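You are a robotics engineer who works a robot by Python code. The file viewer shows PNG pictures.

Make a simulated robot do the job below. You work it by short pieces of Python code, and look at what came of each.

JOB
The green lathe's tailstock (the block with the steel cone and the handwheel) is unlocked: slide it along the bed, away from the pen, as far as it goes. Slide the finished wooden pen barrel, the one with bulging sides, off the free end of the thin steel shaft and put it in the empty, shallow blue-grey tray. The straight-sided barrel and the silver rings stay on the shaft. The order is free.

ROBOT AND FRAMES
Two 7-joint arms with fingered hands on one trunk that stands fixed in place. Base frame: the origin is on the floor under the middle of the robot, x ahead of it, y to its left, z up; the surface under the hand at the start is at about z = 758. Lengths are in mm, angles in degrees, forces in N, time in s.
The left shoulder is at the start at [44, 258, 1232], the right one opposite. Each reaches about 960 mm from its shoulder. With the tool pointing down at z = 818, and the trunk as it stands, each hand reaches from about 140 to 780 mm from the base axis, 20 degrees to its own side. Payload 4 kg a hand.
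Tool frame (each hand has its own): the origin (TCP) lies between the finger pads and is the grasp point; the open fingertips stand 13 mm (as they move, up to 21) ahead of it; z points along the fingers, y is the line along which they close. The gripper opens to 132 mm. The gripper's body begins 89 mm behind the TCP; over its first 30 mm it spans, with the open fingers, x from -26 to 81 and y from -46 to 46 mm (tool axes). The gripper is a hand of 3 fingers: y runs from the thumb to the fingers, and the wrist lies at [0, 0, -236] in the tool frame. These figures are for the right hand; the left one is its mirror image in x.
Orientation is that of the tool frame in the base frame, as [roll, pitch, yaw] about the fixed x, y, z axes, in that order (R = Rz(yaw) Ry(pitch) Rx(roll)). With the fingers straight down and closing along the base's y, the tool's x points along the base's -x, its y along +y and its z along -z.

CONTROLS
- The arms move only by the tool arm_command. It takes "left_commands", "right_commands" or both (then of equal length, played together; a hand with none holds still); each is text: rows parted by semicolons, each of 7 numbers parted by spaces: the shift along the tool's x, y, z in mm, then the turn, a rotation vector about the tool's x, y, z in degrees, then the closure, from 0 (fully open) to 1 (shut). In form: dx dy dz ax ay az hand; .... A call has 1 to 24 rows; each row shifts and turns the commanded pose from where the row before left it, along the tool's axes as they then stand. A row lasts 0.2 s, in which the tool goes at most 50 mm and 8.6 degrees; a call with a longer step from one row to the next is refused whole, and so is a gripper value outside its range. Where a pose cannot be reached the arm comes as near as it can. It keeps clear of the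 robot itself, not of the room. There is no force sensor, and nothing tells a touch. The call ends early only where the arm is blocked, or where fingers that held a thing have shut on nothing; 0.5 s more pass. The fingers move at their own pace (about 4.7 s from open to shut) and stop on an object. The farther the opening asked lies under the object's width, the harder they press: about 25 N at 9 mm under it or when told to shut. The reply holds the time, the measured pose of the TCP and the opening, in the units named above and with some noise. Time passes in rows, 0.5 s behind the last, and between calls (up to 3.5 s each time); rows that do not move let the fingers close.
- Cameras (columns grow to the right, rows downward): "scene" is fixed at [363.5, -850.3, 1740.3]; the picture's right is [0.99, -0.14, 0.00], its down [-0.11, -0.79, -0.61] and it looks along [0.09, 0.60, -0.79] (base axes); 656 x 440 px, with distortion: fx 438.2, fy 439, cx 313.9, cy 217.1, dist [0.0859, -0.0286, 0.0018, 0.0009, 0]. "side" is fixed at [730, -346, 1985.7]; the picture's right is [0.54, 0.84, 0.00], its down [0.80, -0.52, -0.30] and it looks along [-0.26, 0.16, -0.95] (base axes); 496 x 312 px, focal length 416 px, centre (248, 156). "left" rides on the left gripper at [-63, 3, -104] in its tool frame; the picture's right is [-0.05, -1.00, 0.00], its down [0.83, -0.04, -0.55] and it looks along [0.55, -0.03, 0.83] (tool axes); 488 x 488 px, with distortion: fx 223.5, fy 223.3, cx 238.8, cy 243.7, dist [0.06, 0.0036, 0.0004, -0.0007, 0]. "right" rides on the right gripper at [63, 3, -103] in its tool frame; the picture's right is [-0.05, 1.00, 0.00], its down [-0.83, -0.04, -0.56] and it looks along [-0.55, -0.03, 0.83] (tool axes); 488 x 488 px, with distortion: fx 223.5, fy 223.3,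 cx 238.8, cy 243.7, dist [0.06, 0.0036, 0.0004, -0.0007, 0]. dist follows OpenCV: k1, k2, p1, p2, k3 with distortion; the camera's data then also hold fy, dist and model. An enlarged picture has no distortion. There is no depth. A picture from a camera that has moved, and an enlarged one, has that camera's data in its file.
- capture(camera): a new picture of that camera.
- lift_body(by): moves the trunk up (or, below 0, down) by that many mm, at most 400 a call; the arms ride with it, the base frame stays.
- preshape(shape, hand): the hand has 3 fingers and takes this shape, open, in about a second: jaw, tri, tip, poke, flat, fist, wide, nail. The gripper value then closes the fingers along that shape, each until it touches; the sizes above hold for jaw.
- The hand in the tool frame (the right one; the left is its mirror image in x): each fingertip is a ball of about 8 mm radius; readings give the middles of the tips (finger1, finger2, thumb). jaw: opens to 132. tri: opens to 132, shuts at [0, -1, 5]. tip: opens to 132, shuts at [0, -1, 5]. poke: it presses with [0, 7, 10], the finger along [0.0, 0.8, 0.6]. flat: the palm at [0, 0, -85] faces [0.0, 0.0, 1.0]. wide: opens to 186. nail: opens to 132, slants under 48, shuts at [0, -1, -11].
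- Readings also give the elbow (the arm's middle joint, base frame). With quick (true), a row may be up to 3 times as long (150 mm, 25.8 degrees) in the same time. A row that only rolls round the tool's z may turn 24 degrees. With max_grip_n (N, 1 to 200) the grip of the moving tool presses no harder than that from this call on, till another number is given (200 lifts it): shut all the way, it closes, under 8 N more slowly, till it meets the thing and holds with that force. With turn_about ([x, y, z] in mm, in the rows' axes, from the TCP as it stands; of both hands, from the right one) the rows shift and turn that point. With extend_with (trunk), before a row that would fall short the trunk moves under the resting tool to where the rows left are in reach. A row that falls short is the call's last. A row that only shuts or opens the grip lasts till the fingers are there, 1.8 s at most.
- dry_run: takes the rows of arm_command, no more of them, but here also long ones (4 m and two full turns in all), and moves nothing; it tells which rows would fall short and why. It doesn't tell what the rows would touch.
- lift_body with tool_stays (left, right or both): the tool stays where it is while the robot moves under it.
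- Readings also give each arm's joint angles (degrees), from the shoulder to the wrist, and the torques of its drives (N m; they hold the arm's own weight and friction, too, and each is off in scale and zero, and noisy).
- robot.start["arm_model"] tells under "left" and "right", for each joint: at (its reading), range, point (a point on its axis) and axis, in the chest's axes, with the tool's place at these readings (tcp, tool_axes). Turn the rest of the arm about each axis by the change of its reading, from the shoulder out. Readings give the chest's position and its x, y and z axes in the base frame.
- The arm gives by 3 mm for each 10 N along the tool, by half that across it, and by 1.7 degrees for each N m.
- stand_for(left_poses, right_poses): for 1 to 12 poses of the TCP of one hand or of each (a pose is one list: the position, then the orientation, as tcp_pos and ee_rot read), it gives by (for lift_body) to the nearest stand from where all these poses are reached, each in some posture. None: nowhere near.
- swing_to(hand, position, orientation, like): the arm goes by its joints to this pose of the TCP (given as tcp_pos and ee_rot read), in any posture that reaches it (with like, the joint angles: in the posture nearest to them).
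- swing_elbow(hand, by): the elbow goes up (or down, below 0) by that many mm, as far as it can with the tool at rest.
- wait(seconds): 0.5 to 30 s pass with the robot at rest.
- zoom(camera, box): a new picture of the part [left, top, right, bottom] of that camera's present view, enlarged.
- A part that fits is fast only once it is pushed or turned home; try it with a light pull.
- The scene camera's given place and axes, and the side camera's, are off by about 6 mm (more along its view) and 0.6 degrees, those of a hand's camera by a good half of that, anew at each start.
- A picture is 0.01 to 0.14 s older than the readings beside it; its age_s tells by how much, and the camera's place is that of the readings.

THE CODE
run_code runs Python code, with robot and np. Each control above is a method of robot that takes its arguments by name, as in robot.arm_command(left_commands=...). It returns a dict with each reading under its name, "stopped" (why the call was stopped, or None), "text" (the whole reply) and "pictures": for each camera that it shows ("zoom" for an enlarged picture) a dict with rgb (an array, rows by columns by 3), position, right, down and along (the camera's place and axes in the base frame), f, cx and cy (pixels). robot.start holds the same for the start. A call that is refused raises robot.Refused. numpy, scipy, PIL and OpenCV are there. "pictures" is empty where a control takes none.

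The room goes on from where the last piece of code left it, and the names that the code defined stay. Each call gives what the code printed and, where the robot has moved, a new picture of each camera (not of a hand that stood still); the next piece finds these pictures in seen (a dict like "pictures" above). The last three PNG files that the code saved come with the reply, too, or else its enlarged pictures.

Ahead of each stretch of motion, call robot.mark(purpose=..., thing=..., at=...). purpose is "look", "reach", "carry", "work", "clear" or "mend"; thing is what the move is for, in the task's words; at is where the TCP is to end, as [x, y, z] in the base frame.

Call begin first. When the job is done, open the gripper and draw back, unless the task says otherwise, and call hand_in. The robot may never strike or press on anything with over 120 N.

Request:
begin()

```text
The code runs in /workdir/runs/start0.
time: 0.0
left_tcp_pos: [334.2, -62.1, 1262.7]
left_ee_rot: [179.9, -0.1, -180.0]
left_finger_gap: 132.0
left_shape: jaw
left_fingertips: [[-11.0, 74.2, 5.5], [12.1, 73.9, 4.9], [-0.1, -75.3, 4.6]]
left_joint angles: [119.0, 10.7, -74.3, 91.4, -65.7, 108.0, -2.3]
left_joint torques: [17.55, 1.67, 8.67, -3.61, 0.67, 0.07, -0.01]
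left_elbow: [351.5, 292.6, 1373.9]
right_tcp_pos: [360.0, -541.2, 1242.6]
right_ee_rot: [179.9, -0.1, 179.9]
right_finger_gap: 132.0
right_shape: jaw
right_fingertips: [[11.7, 74.1, 5.7], [-11.4, 74.2, 5.4], [0.4, -75.3, 4.4]]
right_joint angles: [32.3, 125.2, -18.2, 95.9, -57.4, 98.0, 84.5]
right_joint torques: [5.99, 13.93, 10.45, -3.01, 0.61, 0.11, 0.21]
right_elbow: [-12.3, -541.5, 1413.7]
trunk travel left (down, up): [-262.0, 199.0]
chest position: [7.8, -2.5, 1235.2]
chest axes: [[0.9944, 0.0, -0.1056], [0.0002, 1.0, 0.0022], [0.1056, -0.0022, 0.9944]]
at 0 s; pictures: scene, right, left, side
```

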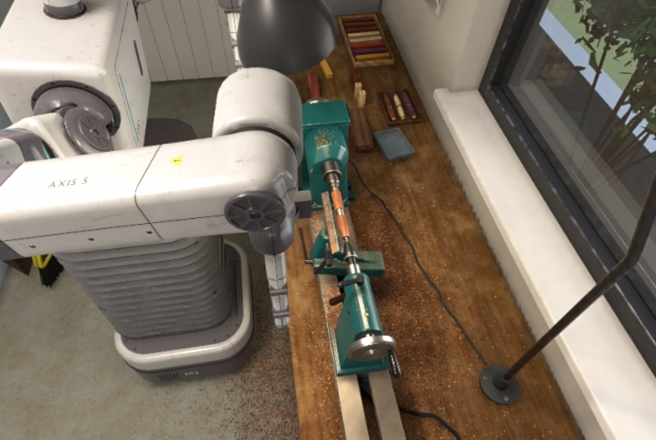

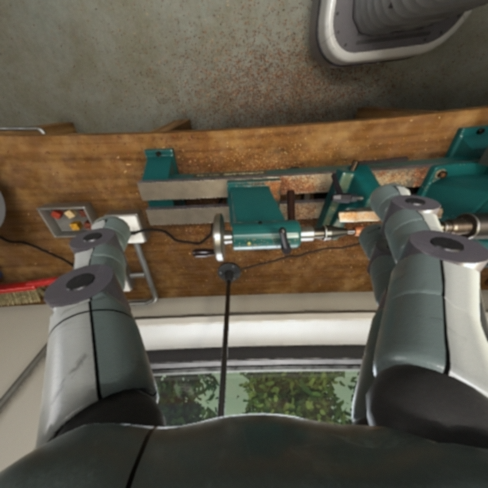

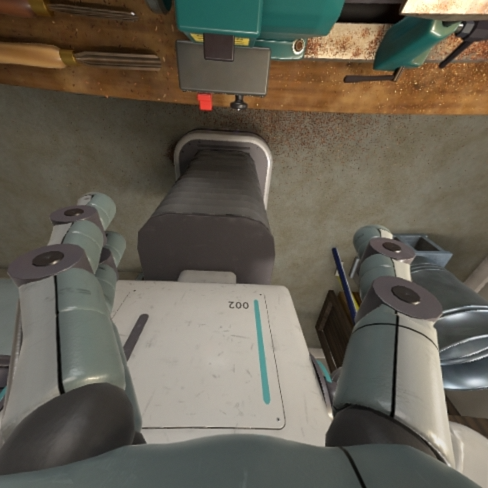

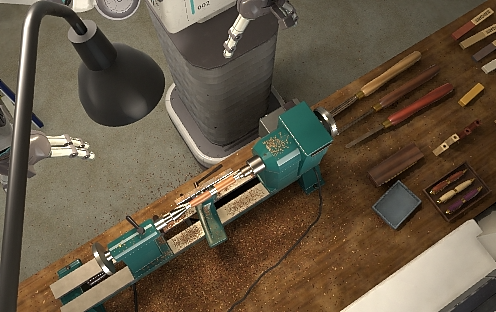

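```python
import numpy as np, cv2
from PIL import Image
print(robot.start.keys())
print(robot.start['arm_model'])
for k,p in robot.start['pictures'].items():
    print(k,{a:b for a,b in p.items() if a!='rgb'})
z1=robot.zoom(camera='scene',box=[280,140,420,300])['pictures']['zoom']
z2=robot.zoom(camera='side',box=[140,140,280,250])['pictures']['zoom']
z3=robot.zoom(camera='scene',box=[280,250,440,440])['pictures']['zoom']
print({a:b for a,b in z1.items() if a!='rgb'}, z1['rgb'].shape)
```

```text
dict_keys(['stopped', 'text', 'time', 'left_tcp_pos', 'left_ee_rot', 'left_finger_gap', 'left_shape', 'left_fingertips', 'left_joint angles', 'left_joint torques', 'left_elbow', 'right_tcp_pos', 'right_ee_rot', 'right_finger_gap', 'right_shape', 'right_fingertips', 'right_joint angles', 'right_joint torques', 'right_elbow', 'trunk travel left (down, up)', 'chest position', 'chest axes', 'pictures', 'arm_model'])
{'left': {'at': [119.01, 10.73, -74.29, 91.35, -65.68, 108.0, -2.29], 'range': [[-66.0, 170.0], [-23.0, 147.0], [-147.0, 147.0], [2.0, 144.0], [-164.0, 164.0], [-115.0, 115.0], [-172.0, 172.0]], 'point': [[36.8, 187.3, 0.2], [36.8, 260.8, 0.1], [124.2, 279.9, 48.8], [329.0, 294.5, 172.8], [356.5, 186.6, 225.6], [292.9, -56.3, 298.2], [298.7, -56.5, 243.6]], 'axis': [[-0.0002, -1.0, 0.0021], [-0.4872, 0.002, 0.8733], [-0.8581, -0.187, -0.4783], [0.513, -0.268, -0.8155], [-0.004, 0.9493, -0.3144], [0.9935, 0.0397, 0.107], [-0.1072, 0.0034, 0.9942]], 'slides': [False, False, False, False, False, False, False], 'tcp': [318.2, -57.1, 63.3], 'tool_axes': [[-0.9942, 0.0003, -0.1072], [0.0006, 1.0, -0.0034], [0.1072, -0.0034, -0.9942]]}, 'right': {'at': [32.31, 125.23, -18.16, 95.92, -57.41, 97.97, 84.5], 'range': [[-66.0, 170.0], [-23.0, 147.0], [-147.0, 147.0], [2.0, 144.0], [-164.0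, 164.0], [-115.0, 115.0], [-172.0, 172.0]], 'point': [[36.7, -182.0, 1.0], [36.7, -255.5, 1.2], [5.1, -338.6, 51.0], [-38.9, -538.2, 176.4], [69.4, -575.6, 221.7], [320.1, -534.6, 283.8], [325.9, -534.8, 229.1]], 'axis': [[-0.0002, -1.0, 0.0021], [-0.8438, -0.001, -0.5367], [-0.3098, -0.8157, 0.4885], [-0.1534, 0.5499, 0.821], [0.9653, -0.0943, 0.2435], [0.0954, 0.9954, 0.0071], [0.1068, -0.0031, -0.9943]], 'slides': [False, False, False, False, False, False, False], 'tcp': [345.3, -535.4, 48.8], 'tool_axes': [[-0.9943, -0.0003, -0.1068], [0.0001, 1.0, -0.0031], [0.1068, -0.0031, -0.9943]]}}
scene {'position': array([ 363.5, -850.3, 1740.3]), 'right': array([ 0.9902, -0.14  ,  0.    ]), 'down': array([-0.1113, -0.7871, -0.6068]), 'along': array([ 0.085 ,  0.6008, -0.7949]), 'f': 438.2, 'cx': 313.9, 'cy': 217.1, 'fy': 439.0, 'dist': array([ 0.0859, -0.0286,  0.0018,  0.0009,  0.    ]), 'model': 'radial', 'age_s': 0.066}
right {'position': array([ 295.8, -539. , 1346. ]), 'right': array([5.150e-02, 9.987e-01, 7.000e-04]), 'down': array([ 0.8306, -0.0433,  0.5552]), 'along': array([ 0.5545, -0.028 , -0.8317]), 'f': 223.5, 'cx': 238.8, 'cy': 243.7, 'fy': 223.3, 'dist': array([ 0.06  ,  0.0036,  0.0004, -0.0007,  0.    ]), 'model': 'radial', 'age_s': 0.078}
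left {'position': array([ 397.3,  -60.1, 1365.9]), 'right': array([ 5.070e-02, -9.987e-01, -7.000e-04]), 'down': array([-0.8306, -0.0426,  0.5553]), 'along': array([-0.5546, -0.0275, -0.8317]), 'f': 223.5, 'cx': 238.8, 'cy': 243.7, 'fy': 223.3, 'dist': array([ 0.06  ,  0.0036,  0.0004, -0.0007,  0.    ]), 'model': 'radial', 'age_s': 0.074}
side {'position': array([ 730. , -346. , 1985.7]), 'right': array([0.5418, 0.8405, 0.    ]), 'down': array([ 0.8006, -0.516 , -0.3044]), 'along': array([-0.2559,  0.1649, -0.9525]), 'f': 415.6, 'cx': 248.0, 'cy': 156.0, 'age_s': 0.063}
{'position': array([ 363.5, -850.3, 1740.3]), 'right': array([ 0.9902, -0.14  ,  0.    ]), 'down': array([-0.1113, -0.7871, -0.6068]), 'along': array([ 0.085 ,  0.6008, -0.7949]), 'f': 1221.2, 'cx': 228.1, 'cy': 214.1, 'age_s': 0.066} (444, 656, 3)
at 0 s; pictures: 002_zoom.png, 003_zoom.png, 004_zoom.png
```

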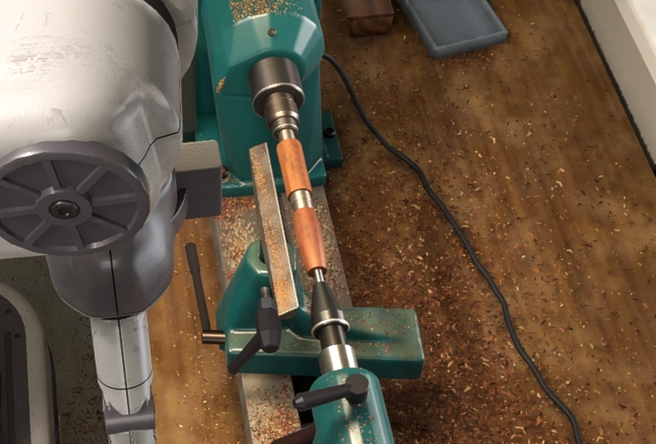

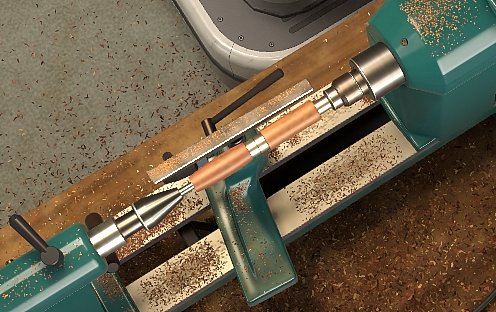

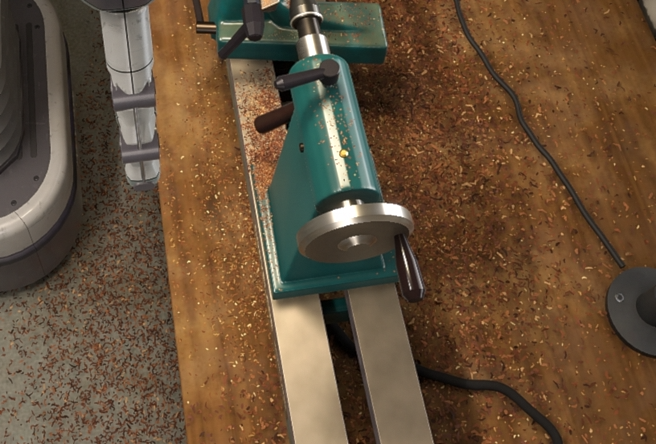

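```python
Z={}
def zoom(name,cam,box):
    p=robot.zoom(camera=cam,box=box)['pictures']['zoom']; Z[name]=p; return p
Z['s1'],Z['d1'],Z['s2']=z1,z2,z3
zoom('s3','scene',[315,180,375,275])
zoom('d2','side',[165,170,255,227])
zoom('d3','side',[40,195,200,312])
```

```text
at 0 s; pictures: 005_zoom.png, 006_zoom.png, 007_zoom.png
```

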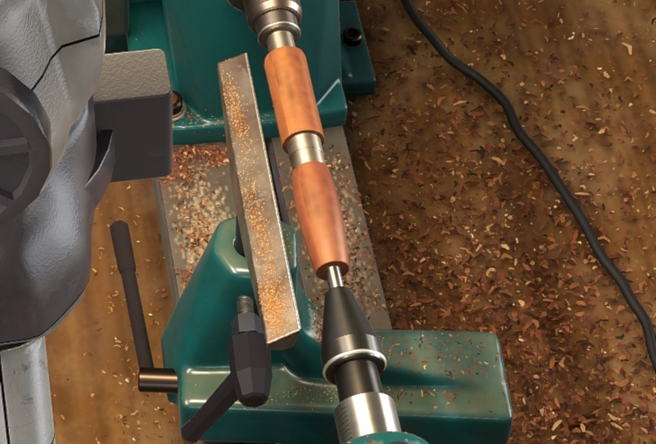

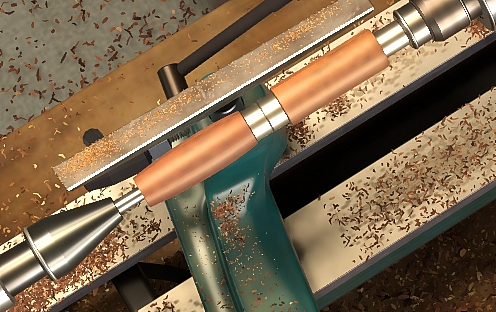

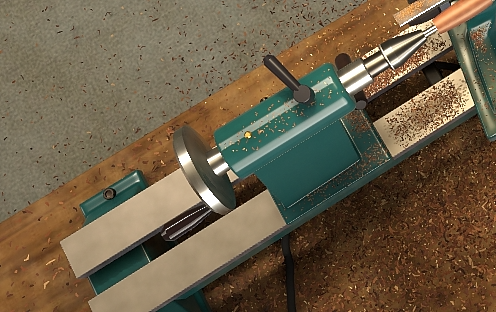

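```python
zoom('r1','right',[130,130,280,280])
zoom('r2','right',[200,150,330,280])
zoom('r3','right',[290,170,380,260])
```

```text
at 0 s; pictures: 008_zoom.png, 009_zoom.png, 010_zoom.png
```

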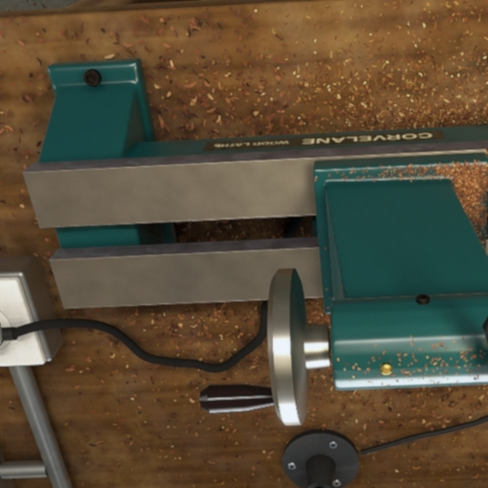

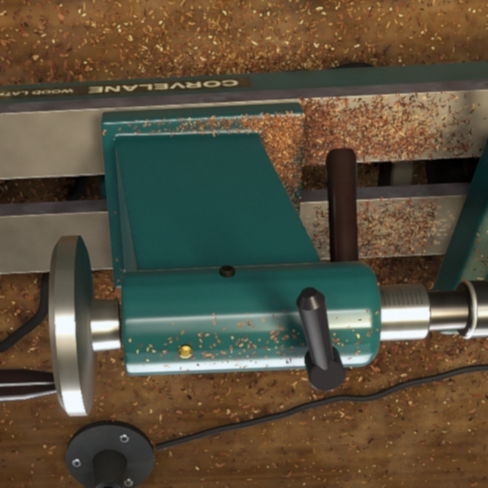

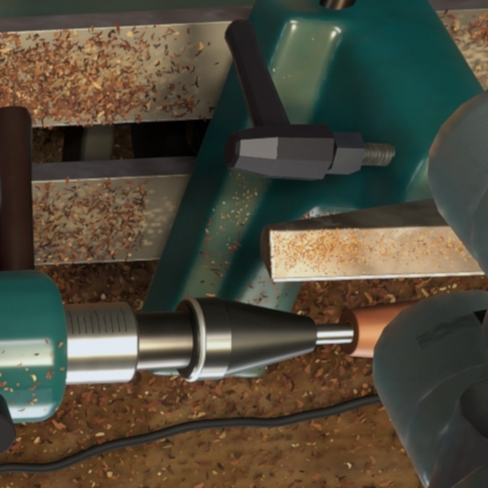

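```python
np.set_printoptions(precision=1,suppress=True)
for k,p in robot.start['pictures'].items(): Z[k+'0']=p
def P(n): return Z[n] if isinstance(n,str) else n
def ray(n,u,v):
    p=P(n)
    if 'dist' in p and p['dist'] is not None:
        K=np.array([[p['f'],0,p['cx']],[0,p.get('fy',p['f']),p['cy']],[0,0,1.]])
        x,y=cv2.undistortPoints(np.array([[[u,v]]],float),K,np.array(p['dist'],float))[0,0]
    else:
        x=(u-p['cx'])/p['f']; y=(v-p['cy'])/p.get('fy',p['f'])
    d=np.array(p['along'])+x*np.array(p['right'])+y*np.array(p['down'])
    return np.array(p['position'],float),d/np.linalg.norm(d)
def proj(n,X):
    p=P(n); q=np.array(X,float)-p['position']
    x=q@p['right']/(q@p['along']); y=q@p['down']/(q@p['along'])
    if 'dist' in p and p['dist'] is not None:
        k1,k2,p1,p2,k3=p['dist']; r2=x*x+y*y; s=1+k1*r2+k2*r2**2+k3*r2**3
        x,y=x*s+2*p1*x*y+p2*(r2+2*x*x), y*s+p1*(r2+2*y*y)+2*p2*x*y
    return np.array([p['cx']+p['f']*x,p['cy']+p.get('fy',p['f'])*y]).T
def tri(*obs):
    A=np.zeros((3,3));b=np.zeros(3);R=[ray(*o) for o in obs]
    for o,d in R:
        M=np.eye(3)-np.outer(d,d);A+=M;b+=M@o
    X=np.linalg.solve(A,b)
    return X,np.array([np.linalg.norm(np.cross(X-o,d)) for o,d in R])
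def onp(n,u,v,ax,val):
    o,d=ray(n,u,v); return o+d*(val-o[ax])/d[ax]
def onz(n,u,v,z): return onp(n,u,v,2,z)
print('brass',tri(('s2',344,153),('d3',247,134),('r2',185,351)))
print('brass sd',tri(('s2',344,153),('d3',247,134)))
print('brass sr',tri(('s2',344,153),('r2',185,351)))
print('brass dr',tri(('d3',247,134),('r2',185,351)))
print('barrel free end',tri(('s3',332,269),('d2',142,192),('r3',349,333)))
print('cone tip',tri(('s3',337,289),('d2',116,207),('r3',314,335)))
print('barrel other end',tri(('s3',310,172),('d2',247,127)))
print('straight near end',tri(('s3',302,141),('d2',281,106)))
print('straight far end',tri(('s3',284,56),('d2',380,47)))
print('lever hub top',tri(('s2',330,68),('d3',304,94),('r2',325,375)))
print('lever tip',tri(('s2',279,83),('d3',269,61),('r2',311,298)))
print('bed end corner near',tri(('d3',60,242),('r1',25,173)))
print('bed end corner near in',tri(('d3',77,278),('r1',40,228)))
print('bed end corner far in',tri(('d3',88,302),('r1',51,259)))
print('toolrest corner',tri(('s3',300,329),('d2',68,190),('r3',273,280)))
print('toolrest corner2',tri(('s3',246,53),('d2',374,8)))
print('toolrest corner3',tri(('s3',267,342),('d2',53,167),('r3',270,231)))
```

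```text
brass (array([ 498.4, -536.4, 1040.4]), array([3.8, 1.7, 4.2]))
brass sd (array([ 497.4, -538.3, 1037.8]), array([1.7, 1.7]))
brass sr (array([ 501.9, -534.7, 1033.9]), array([3.4, 3.4]))
brass dr (array([ 497.5, -534.2, 1045.6]), array([1.6, 1.6]))
barrel free end (array([ 498.5, -358.2, 1015.9]), array([3.9, 0.4, 3.6]))
cone tip (array([ 498.2, -370.2, 1017.7]), array([3.6, 0.3, 3.8]))
barrel other end (array([ 497.6, -305. , 1010. ]), array([0.7, 0.7]))
straight near end (array([ 497.4, -287.5, 1010.2]), array([0.4, 0.4]))
straight far end (array([ 498.1, -236.6, 1010.1]), array([0.2, 0.2]))
lever hub top (array([ 499.2, -478.3, 1061. ]), array([3.4, 1. , 3.2]))
lever tip (array([ 459.7, -488. , 1065.4]), array([3.3, 0.8, 4. ]))
bed end corner near (array([ 447.9, -767.8,  866.4]), array([2.9, 2.9]))
bed end corner near in (array([ 486.8, -768.2,  866.9]), array([2.4, 2.4]))
bed end corner far in (array([ 511.7, -769. ,  864.2]), array([2.9, 2.9]))
toolrest corner (array([ 479.9, -384.5, 1013.2]), array([4.1, 0.4, 3.9]))
toolrest corner2 (array([ 481. , -229.1, 1006.7]), array([0.6, 0.6]))
toolrest corner3 (array([ 466.1, -385.4, 1007.1]), array([3.9, 0.6, 3.7]))
at 0 s; pictures: none, as the robot has not moved
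```

```python
zoom('s4','scene',[340,75,440,175])
zoom('d4','side',[350,135,496,240])
zoom('s5','scene',[200,0,400,130])
```

```text
at 0 s; pictures: 011_zoom.png, 012_zoom.png, 013_zoom.png
```

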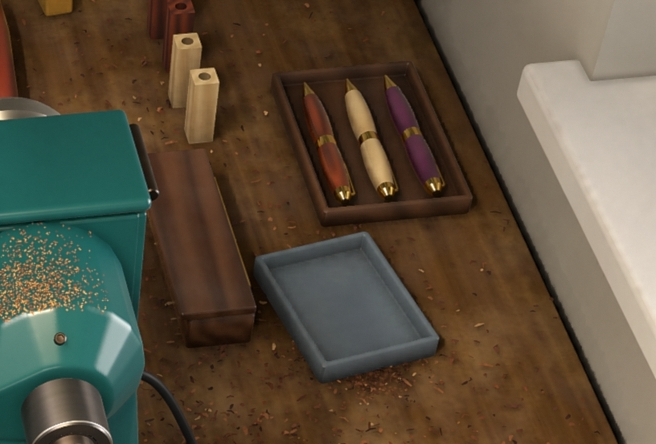

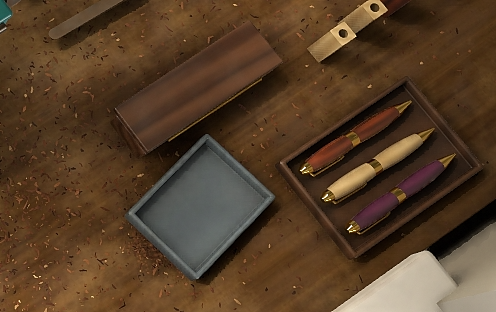

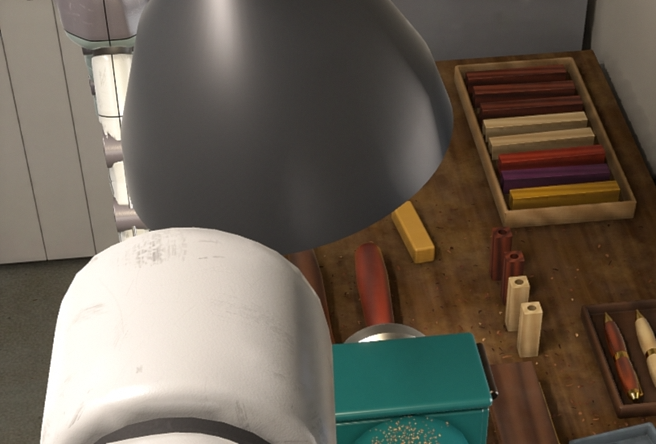

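```python
zoom('d5','side',[0,0,220,140])
zoom('d6','side',[0,0,496,312])
zoom('s6','scene',[400,150,656,440])
```

```text
at 0 s; pictures: 014_zoom.png, 015_zoom.png, 016_zoom.png
```

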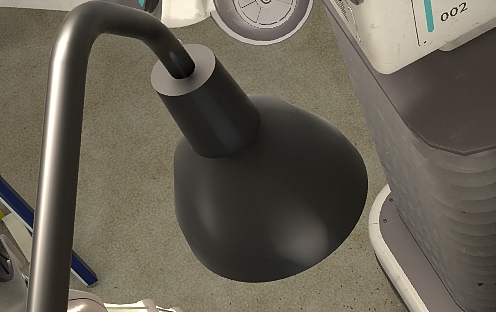

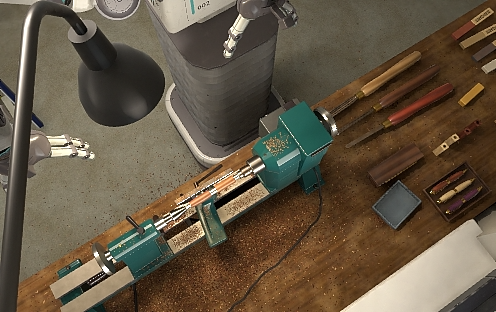

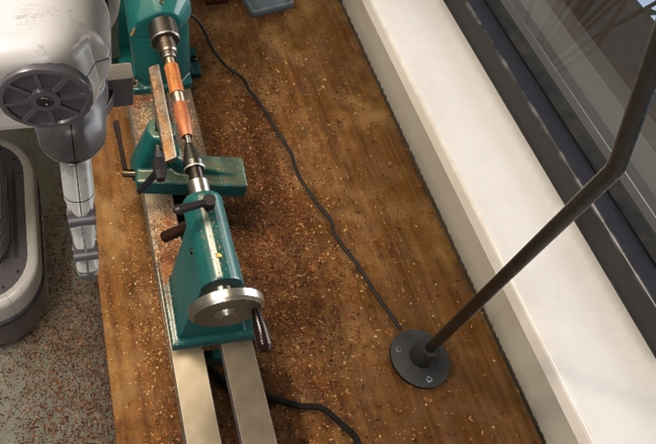

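```python
print('tray',tri(('s4',257,258),('d4',207,136)),tri(('s4',366,233),('d4',273,197)),tri(('s4',438,337),('d4',196,278)),tri(('s4',323,366),('d4',127,214)))
print('shade',tri(('side0',122,85),('scene0',287,28)))
print('lamp base',tri(('s6',420,358),('r1',321,462)))
# lamp pole
for z in (1200,1300,1400,1500,1600,1700):
    print(z,onz('s6',614,168,z),onz('side0',10,300,z),onz('side0',28,60,z),onz('side0',40,12,z),onz('side0',82,31,z))
print('handwheel handle tip',tri(('s2',414,293),('d3',166,236),('r1',202,400)))
print('body corners', onz('r2',122,272,1010),onz('r2',127,376,1010),onz('r2',376,264,1010),onz('r2',380,365,1010))
print('wheel', onz('r2',67,237,1010),onz('r2',76,415,1010),onz('r2',52,325,1050),onz('r2',78,325,1050))
print('base', onz('r2',103,113,880),onz('r2',303,103,880))
print('base2', tri(('s2',273,291),('r2',103,119)))
print('lock lever',tri(('s2',259,124),('r2',341,152),('d3',342,58)))
print('body d3',onz('d3',215,133,1010),onz('d3',239,178,1010),onz('d3',330,63,1010),onz('d3',356,107,1010))
```

```text
tray (array([714.4, 212.5, 752. ]), array([0.8, 0.8])) (array([800.8, 227.7, 752.6]), array([0.3, 0.3])) (array([822. , 109.3, 756. ]), array([0.5, 0.5])) (array([733.9,  91.4, 756.9]), array([0.9, 0.9]))
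shade (array([ 401.7, -347.1, 1454.5]), array([0.3, 0.3]))
lamp base (array([ 807.5, -601.8,  748.5]), array([4.8, 4.8]))
1200 [ 848.3 -577.4 1200. ] [ 515.5 -713.8 1200. ] [  81.9 -489.2 1200. ] [ -16.2 -417.4 1200. ] [  79.2 -360.3 1200. ]
1300 [ 758.5 -627.9 1300. ] [ 542.8 -667.  1300. ] [ 164.4 -471.  1300. ] [  78.8 -408.3 1300. ] [ 162.  -358.4 1300. ]
1400 [ 668.8 -678.4 1400. ] [ 570.1 -620.2 1400. ] [ 246.9 -452.8 1400. ] [ 173.7 -399.2 1400. ] [ 244.9 -356.6 1400. ]
1500 [ 579.1 -728.9 1500. ] [ 597.4 -573.3 1500. ] [ 329.4 -434.5 1500. ] [ 268.7 -390.1 1500. ] [ 327.7 -354.8 1500. ]
1600 [ 489.4 -779.4 1600. ] [ 624.7 -526.5 1600. ] [ 411.9 -416.3 1600. ] [ 363.7 -381.  1600. ] [ 410.5 -353.  1600. ]
1700 [ 399.7 -829.9 1700. ] [ 652.  -479.7 1700. ] [ 494.4 -398.1 1700. ] [ 458.7 -372.  1700. ] [ 493.4 -351.2 1700. ]
handwheel handle tip (array([ 529.4, -636.1, 1017.8]), array([2. , 0.9, 2.7]))
body corners [ 476.6 -559.  1010. ] [ 534.  -560.5 1010. ] [ 478.5 -445.3 1010. ] [ 533.9 -437.9 1010. ]
wheel [ 458.  -581.9 1010. ] [ 556.7 -587.6 1010. ] [ 478.3 -587.2 1050. ] [ 478.9 -576.4 1050. ]
base [ 445.9 -570.6  880. ] [ 446.  -459.4  880. ]
base2 (array([ 450.7, -573.5,  866.2]), array([3.4, 3.4]))
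lock lever (array([ 455.2, -450.1,  926.8]), array([3.7, 3.9, 1. ]))
body d3 [ 473.3 -565.9 1010. ] [ 518.3 -565.8 1010. ] [ 473.9 -453.  1010. ] [ 520.  -452.5 1010. ]
at 0 s; pictures: none, as the robot has not moved
```

```python
from scipy.spatial.transform import Rotation as Rot
from scipy.optimize import least_squares
AM=robot.start['arm_model']
S=robot.start
def chest(S): return np.array(S['chest position']),np.array(S['chest axes']).T
def fk(hand,q,S_=None):
    m=AM[hand]; cp,cR=chest(S_ or S)
    R=np.eye(3);t=np.zeros(3);pts=[];axs=[]
    for i in range(7):
        p=np.array(m['point'][i]);a=np.array(m['axis'][i]);a=a/np.linalg.norm(a)
        pts.append(cp+cR@(R@p+t));axs.append(cR@R@a)
        Ri=Rot.from_rotvec(a*np.radians(q[i]-m['at'][i])).as_matrix()
        t=t+R@(p-Ri@p);R=R@Ri
    return cp+cR@(R@np.array(m['tcp'])+t), cR@R@np.array(m['tool_axes']).T, np.array(pts), np.array(axs)
for h in('left','right'):
    p,R,pts,axs=fk(h,S[h+'_joint angles']);print(p,R.round(2),pts,sep='\n')
    for e in (2,10,20,30,40):
        q=list(S[h+'_joint angles']);q[3]=e
        p,R,pts,axs=fk(h,q);print(e,np.linalg.norm(pts[5]-pts[1]))
    print(np.linalg.norm(pts[3]-pts[1]),np.linalg.norm(pts[5]-pts[3]))
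def eul(R): return Rot.from_matrix(R).as_euler('xyz',degrees=True)
def Rm(e): return Rot.from_euler('xyz',e,degrees=True).as_matrix()
def Rgrasp(th,ph,thumb_near=True):
    th,ph=np.radians([th,ph])
    y=np.array([np.cos(th),0,-np.sin(th)])*(1 if thumb_near else -1)
    z=np.array([-np.sin(th)*np.cos(ph),-np.sin(ph),-np.cos(th)*np.cos(ph)])
    return np.column_stack([np.cross(y,z),y,z])
for th in (0,20,30,40):
    for ph in (20,35,50):
        R=Rgrasp(th,ph)
        r=robot.stand_for(left_poses=[[498,-332,1010,*eul(R)],[498,-410,1010,*eul(R)]])
        print(th,ph,r['text'][:300])
```

```text
[ 330.6  -59.8 1264.1]
[[-1.  0.  0.]
 [ 0.  1. -0.]
 [-0. -0. -1.]]
[[  44.5  184.8 1231.9]
 [  44.5  258.3 1232. ]
 [ 136.5  277.2 1271.2]
 [ 353.3  291.4 1372.9]
 [ 386.1  183.3 1422.2]
 [ 330.2  -59.7 1500.3]
 [ 330.2  -59.7 1445.4]]
2 714.8826004052238
10 712.7266426970634
20 705.168593480428
30 692.2632298996253
40 674.1098163258868
341.085657065861 374.2847700067889
[ 356.1 -538.1 1245.8]
[[-1.  0.  0.]
 [ 0.  1. -0.]
 [-0. -0. -1.]]
[[  44.4 -184.5 1231.9]
 [  44.4 -258.  1232. ]
 [  18.2 -341.2 1284.6]
 [ -12.3 -541.2 1413.4]
 [ 100.2 -578.8 1446.8]
 [ 356.1 -538.  1482.1]
 [ 356.  -538.1 1427.1]]
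2 715.0139805342642
10 713.1561712646205
20 705.9724974326032
30 693.4408512342069
40 675.6579184858796
341.0678816520244 374.7396438608174
0 20 by: None
0 35 by: None
0 50 by: -200.0
20 20 by: None
20 35 by: None
20 50 by: -100.0
30 20 by: None
30 35 by: None
30 50 by: None
40 20 by: None
40 35 by: None
40 50 by: None
at 0 s; pictures: scene, side
```

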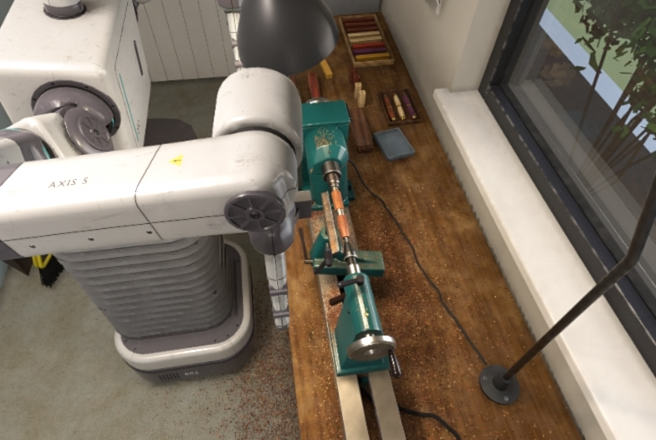

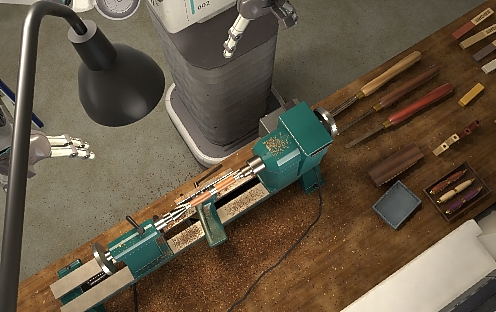

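```python
import time
def Rzy(z,y):
    z=np.array(z,float);z/=np.linalg.norm(z);y=np.array(y,float);y=y-z*(y@z);y/=np.linalg.norm(y)
    return np.column_stack([np.cross(y,z),y,z])
t0=time.time()
for tilt in (0,20,35,50):
    for hd in (0,30,60):
        a,b=np.radians([tilt,hd])
        z=[np.sin(a)*np.cos(b),np.sin(a)*np.sin(b),-np.cos(a)]
        R=Rzy(z,[-np.sin(b),np.cos(b),0])
        r=robot.stand_for(right_poses=[[760,150,775,*eul(R)]])
        l=robot.stand_for(left_poses=[[760,150,775,*eul(R)]])
        print(tilt,hd,'R',r['text'],'L',l['text'])
print(time.time()-t0)
for x in (700,750,800,850,900,950):
    print(x,[robot.stand_for(left_poses=[[x,258,z,180,0,180]])['by'] for z in (700,800,900,1000,1100)])
print(time.time()-t0)
```

```text
0 0 R by: None L by: -200.0
0 30 R by: None L by: -200.0
0 60 R by: None L by: -200.0
20 0 R by: None L by: -200.0
20 30 R by: -200.0 L by: -200.0
20 60 R by: -200.0 L by: -200.0
35 0 R by: -200.0 L by: -100.0
35 30 R by: -200.0 L by: -200.0
35 60 R by: -200.0 L by: -200.0
50 0 R by: -200.0 L by: -100.0
50 30 R by: -200.0 L by: -200.0
50 60 R by: -200.0 L by: -200.0
2.814318895339966
700 [-200.0, -200.0, -200.0, -200.0, -100.0]
750 [-200.0, -200.0, -200.0, -200.0, None]
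800 [-200.0, -200.0, -200.0, None, None]
850 [None, None, None, None, None]
900 [None, None, None, None, None]
950 [None, None, None, None, None]
6.327173709869385
at 0 s; pictures: scene, side
```

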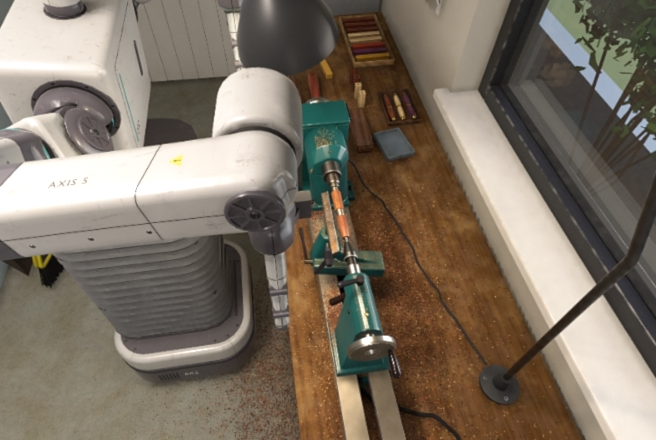

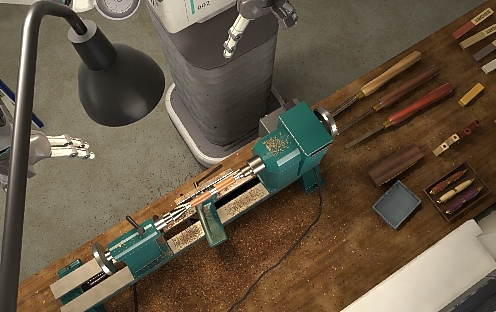

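```python
zoom('d7','side',[20,115,110,175])
zoom('d8','side',[205,0,305,65])
zoom('s7','scene',[235,220,335,335])
```

```text
at 0 s; pictures: 085_zoom.png, 086_zoom.png, 087_zoom.png
```

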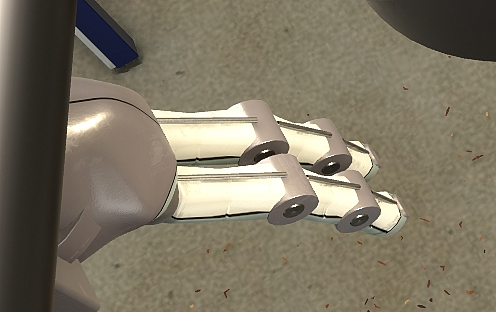

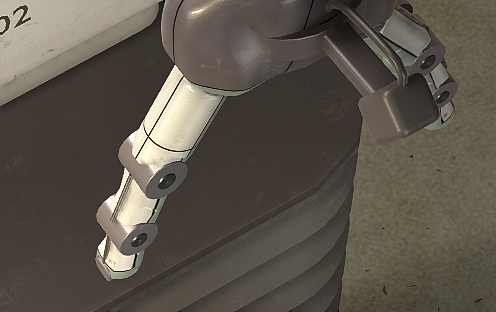

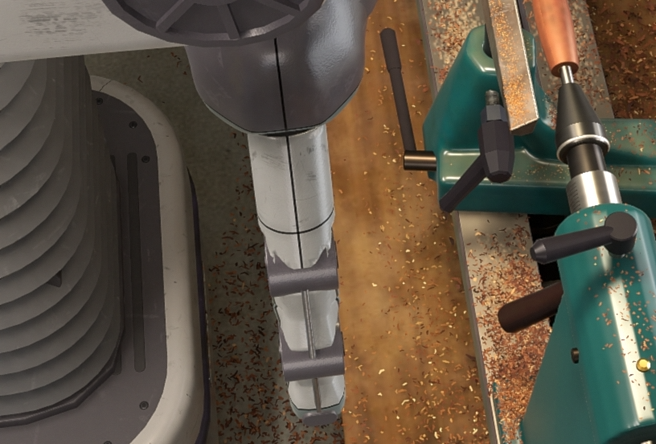

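```python
zoom('l1','left',[0,170,170,340])
zoom('l2','left',[320,200,470,350])
zoom('d9','side',[230,85,370,205])
```

```text
at 0 s; pictures: 088_zoom.png, 089_zoom.png, 090_zoom.png
```

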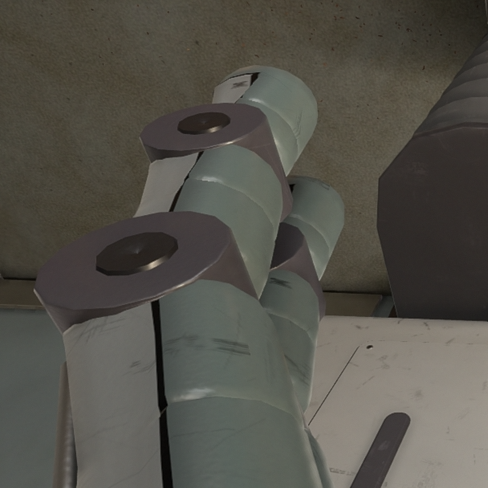

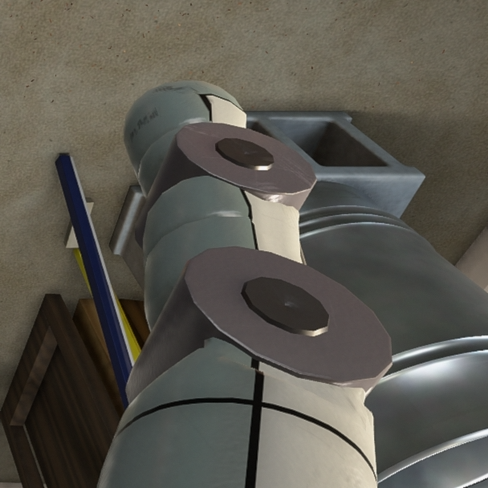

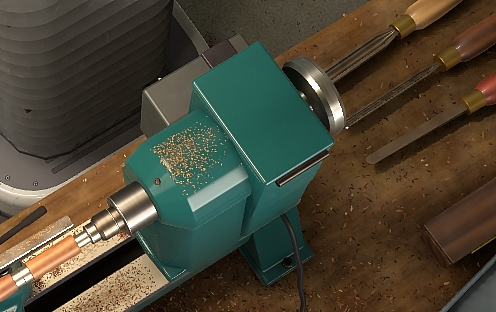

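```python
print('cover far corners',tri(('d9',266,184),('s4',149,208)),tri(('d9',334,142),('s4',126,112)))
print('oil nipple',tri(('d9',157,181),('s4',60,339)))
print('cover near', onz('d9',192,82,1085),onz('d9',259,41,1085))
print('wheel',onz('d9',290,60,1010),onz('d9',342,125,1010))
# barrel widths
for a,b in [((135,177),(151,206)),((181,139),(204,180)),((238,111),(257,143)),((272,88),(292,124)),((243,112),(259,139)),((116,202),(122,213))]:
    A=onz('d2',*a,1010);B=onz('d2',*b,1010);print(A,B,np.linalg.norm(A-B))
print('rest edge',onz('d2',68,190,1007),onz('d2',220,100,1007),onz('d2',374,8,1007))
def ik(hand,p,R,q0,S_=None,w=0.02,qref=None):
    rg=np.array(AM[hand]['range']); qref=np.array(q0 if qref is None else qref,float)
    def f(q):
        pp,RR,_,_=fk(hand,q,S_)
        return np.r_[pp-p,Rot.from_matrix(R.T@RR).as_rotvec()*300,w*(q-qref)]
    r=least_squares(f,np.clip(q0,rg[:,0]+.1,rg[:,1]-.1),bounds=(rg[:,0],rg[:,1]),max_nfev=60)
    return r.x,np.linalg.norm(r.fun[:6])
zoom('d10','side',[178,180,228,212])
zoom('s8','scene',[325,210,365,260])
```

```text
cover far corners (array([ 556.6,  -70. , 1058.6]), array([1.5, 1.5])) (array([ 558. ,    3.8, 1063.1]), array([1.3, 1.3]))
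oil nipple (array([ 497.6, -148.2, 1046.9]), array([0.9, 0.9]))
cover near [ 445.   -77.3 1085. ] [ 444.6   -3.1 1085. ]
wheel [ 454.1   39.2 1010. ] [ 536.9   41.5 1010. ]
[ 489.5 -357.1 1010. ] [ 504.3 -357.7 1010. ] 14.764001816159317
[ 485.9 -331.7 1010. ] [ 506.9 -332.6 1010. ] 21.056448199081167
[ 488.7 -304.3 1010. ] [ 505.4 -304.7 1010. ] 16.744300257807865
[ 487.9 -286.3 1010. ] [ 506.5 -287.4 1010. ] 18.588451500560623
[ 490.2 -302.7 1010. ] [ 504.4 -303.  1010. ] 14.122971011329248
[ 494.6 -369.6 1010. ] [ 500.1 -369.8 1010. ] 5.571517457059085
rest edge [ 478.  -384.5 1007. ] [ 479.4 -308.2 1007. ] [ 480.6 -228.8 1007. ]
at 0 s; pictures: 091_zoom.png, 092_zoom.png
```

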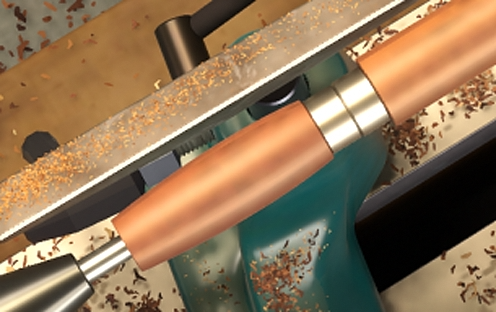

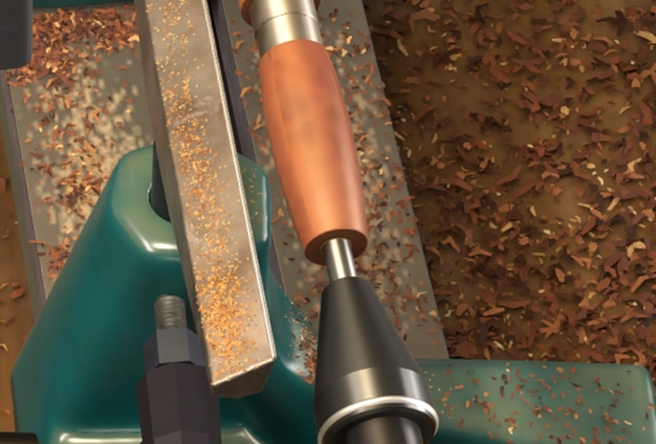

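```python
for th in (15,25,35,45):
    row=[]
    for ph in (40,45,50,55,60,65):
        R=Rgrasp(th,ph)
        a=robot.stand_for(left_poses=[[497,-331,1010,*eul(R)]])['by']
        b=robot.stand_for(left_poses=[[497,-402,1010,*eul(R)]])['by']
        row.append((ph,a,b))
    print(th,row)
```

```text
15 [(40, -200.0, -100.0), (45, -200.0, -100.0), (50, -200.0, -200.0), (55, -200.0, -200.0), (60, -100.0, -200.0), (65, -100.0, -200.0)]
25 [(40, -200.0, None), (45, -200.0, None), (50, -200.0, -200.0), (55, -200.0, -200.0), (60, -200.0, -200.0), (65, -200.0, -200.0)]
35 [(40, -200.0, None), (45, -200.0, None), (50, -200.0, None), (55, -200.0, -200.0), (60, -200.0, -200.0), (65, -200.0, -200.0)]
45 [(40, -200.0, None), (45, -200.0, None), (50, -200.0, None), (55, -200.0, -200.0), (60, -200.0, -200.0), (65, -200.0, -200.0)]
at 0 s; pictures: scene, side
```

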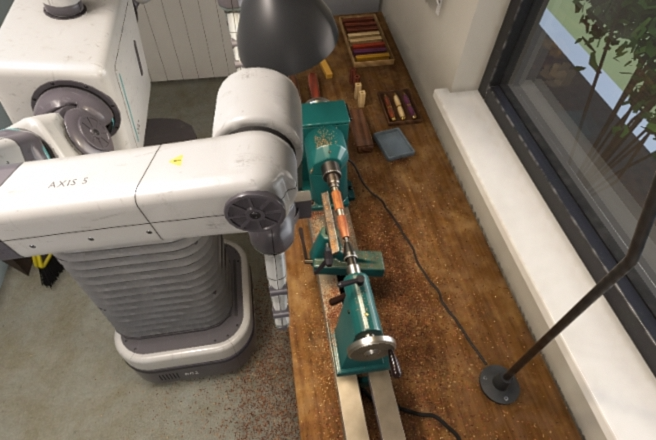

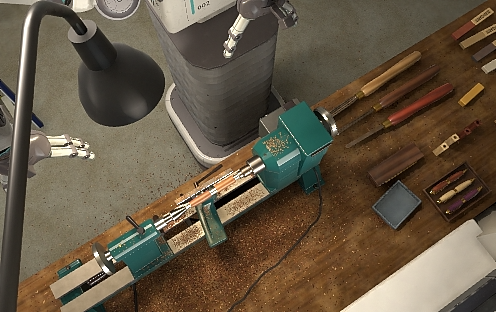

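```python
res=[]
for el in (-30,-15,0,10,20,25,30,35,40,45,50,60):
    d=np.array([np.cos(np.radians(el)),0,np.sin(np.radians(el))])
    R=Rzy([1,0,-0.3],[0,1,0]); c=np.array([44,258,1130.])
    lo,hi=600,1000;by=None
    for i in range(8):
        m=(lo+hi)/2; p=c+d*m+R[:,2]*236
        b=robot.stand_for(left_poses=[[*p,*eul(R)]])['by']
        if b is None: hi=m
        else: lo=m;by=b
    res.append((el,c+d*lo,by));print(res[-1])
```

```text
(-30, array([767.9, 258. , 712. ]), -200.0)
(-15, array([824.3, 258. , 920.9]), -200.0)
(0, array([ 814.3,  258. , 1130. ]), -200.0)
(10, array([ 774.9,  258. , 1258.9]), -200.0)
(20, array([ 723.8,  258. , 1377.4]), -100.0)
(25, array([ 702.5,  258. , 1437.1]), 0.0)
(30, array([ 688.1,  258. , 1501.9]), 100.0)
(35, array([ 668.6,  258. , 1567.4]), 100.0)
(40, array([ 641.3,  258. , 1631.2]), 100.0)
(45, array([ 607.5,  258. , 1693.5]), 100.0)
(50, array([ 567.3,  258. , 1753.6]), 100.0)
(60, array([ 465.9,  258. , 1860.7]), 100.0)
at 0 s; pictures: scene, side
```

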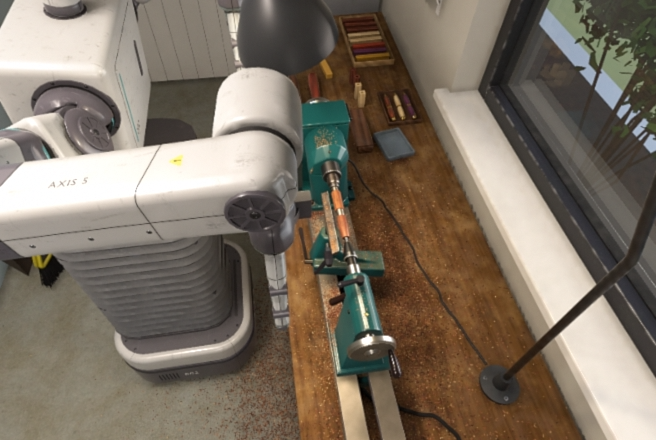

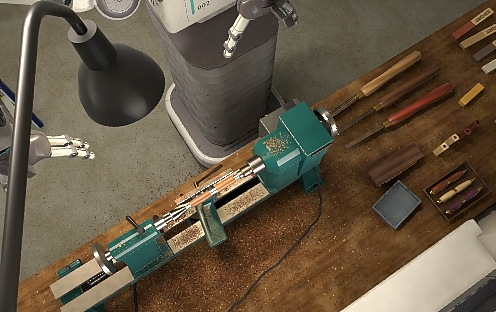

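```python
def draw(n,items,name,sc=2):
    p=P(n);im=cv2.resize(np.ascontiguousarray(p['rgb']),None,fx=sc,fy=sc,interpolation=cv2.INTER_CUBIC)
    for X,col in items:
        X=np.atleast_2d(np.array(X,float));uv=np.atleast_2d(proj(n,X));uv=(uv+.5)*sc-.5
        if len(X)==1: cv2.circle(im,tuple(int(round(a)) for a in uv[0]),3,col,-1)
        else: cv2.polylines(im,[np.round(uv*16).astype(np.int32)],False,col,1,cv2.LINE_AA,4)
    Image.fromarray(im).save(name)
def circ(c,a,r,n=40):
    a=np.array(a,float);a/=np.linalg.norm(a);u=np.cross(a,[.3,.5,.81]);u/=np.linalg.norm(u);v=np.cross(a,u)
    t=np.linspace(0,2*np.pi,n);return np.array(c)+r*(np.outer(np.cos(t),u)+np.outer(np.sin(t),v))
p,R,pts,axs=fk('right',S['right_joint angles'])
be=pts[4]+axs[4]*((pts[5]-pts[4])@axs[4])
print(be,pts[5],axs[5],(pts[3]-pts[4])-axs[4]*((pts[3]-pts[4])@axs[4]))
it=[([pts[1],pts[2],pts[3],pts[4],be,pts[5],p],(255,0,0))]
it+=[(circ(pts[4],axs[4],50),(0,255,0)),(circ(be,axs[4],40),(0,255,0)),(circ((be+pts[4])/2,axs[4],45),(0,255,0)),(circ(pts[5],axs[5],40),(0,0,255)),(circ(pts[5]+axs[5]*50,axs[5],40),(0,0,255))]
draw('scene0',it,'ov.png')
```

```text
[ 349.8 -602.9 1482.1] [ 356.1 -538.  1482.1] [ 0.1  1.  -0. ] [  4.9  26.2 -16.8]
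at 0 s; pictures: ov.png
```

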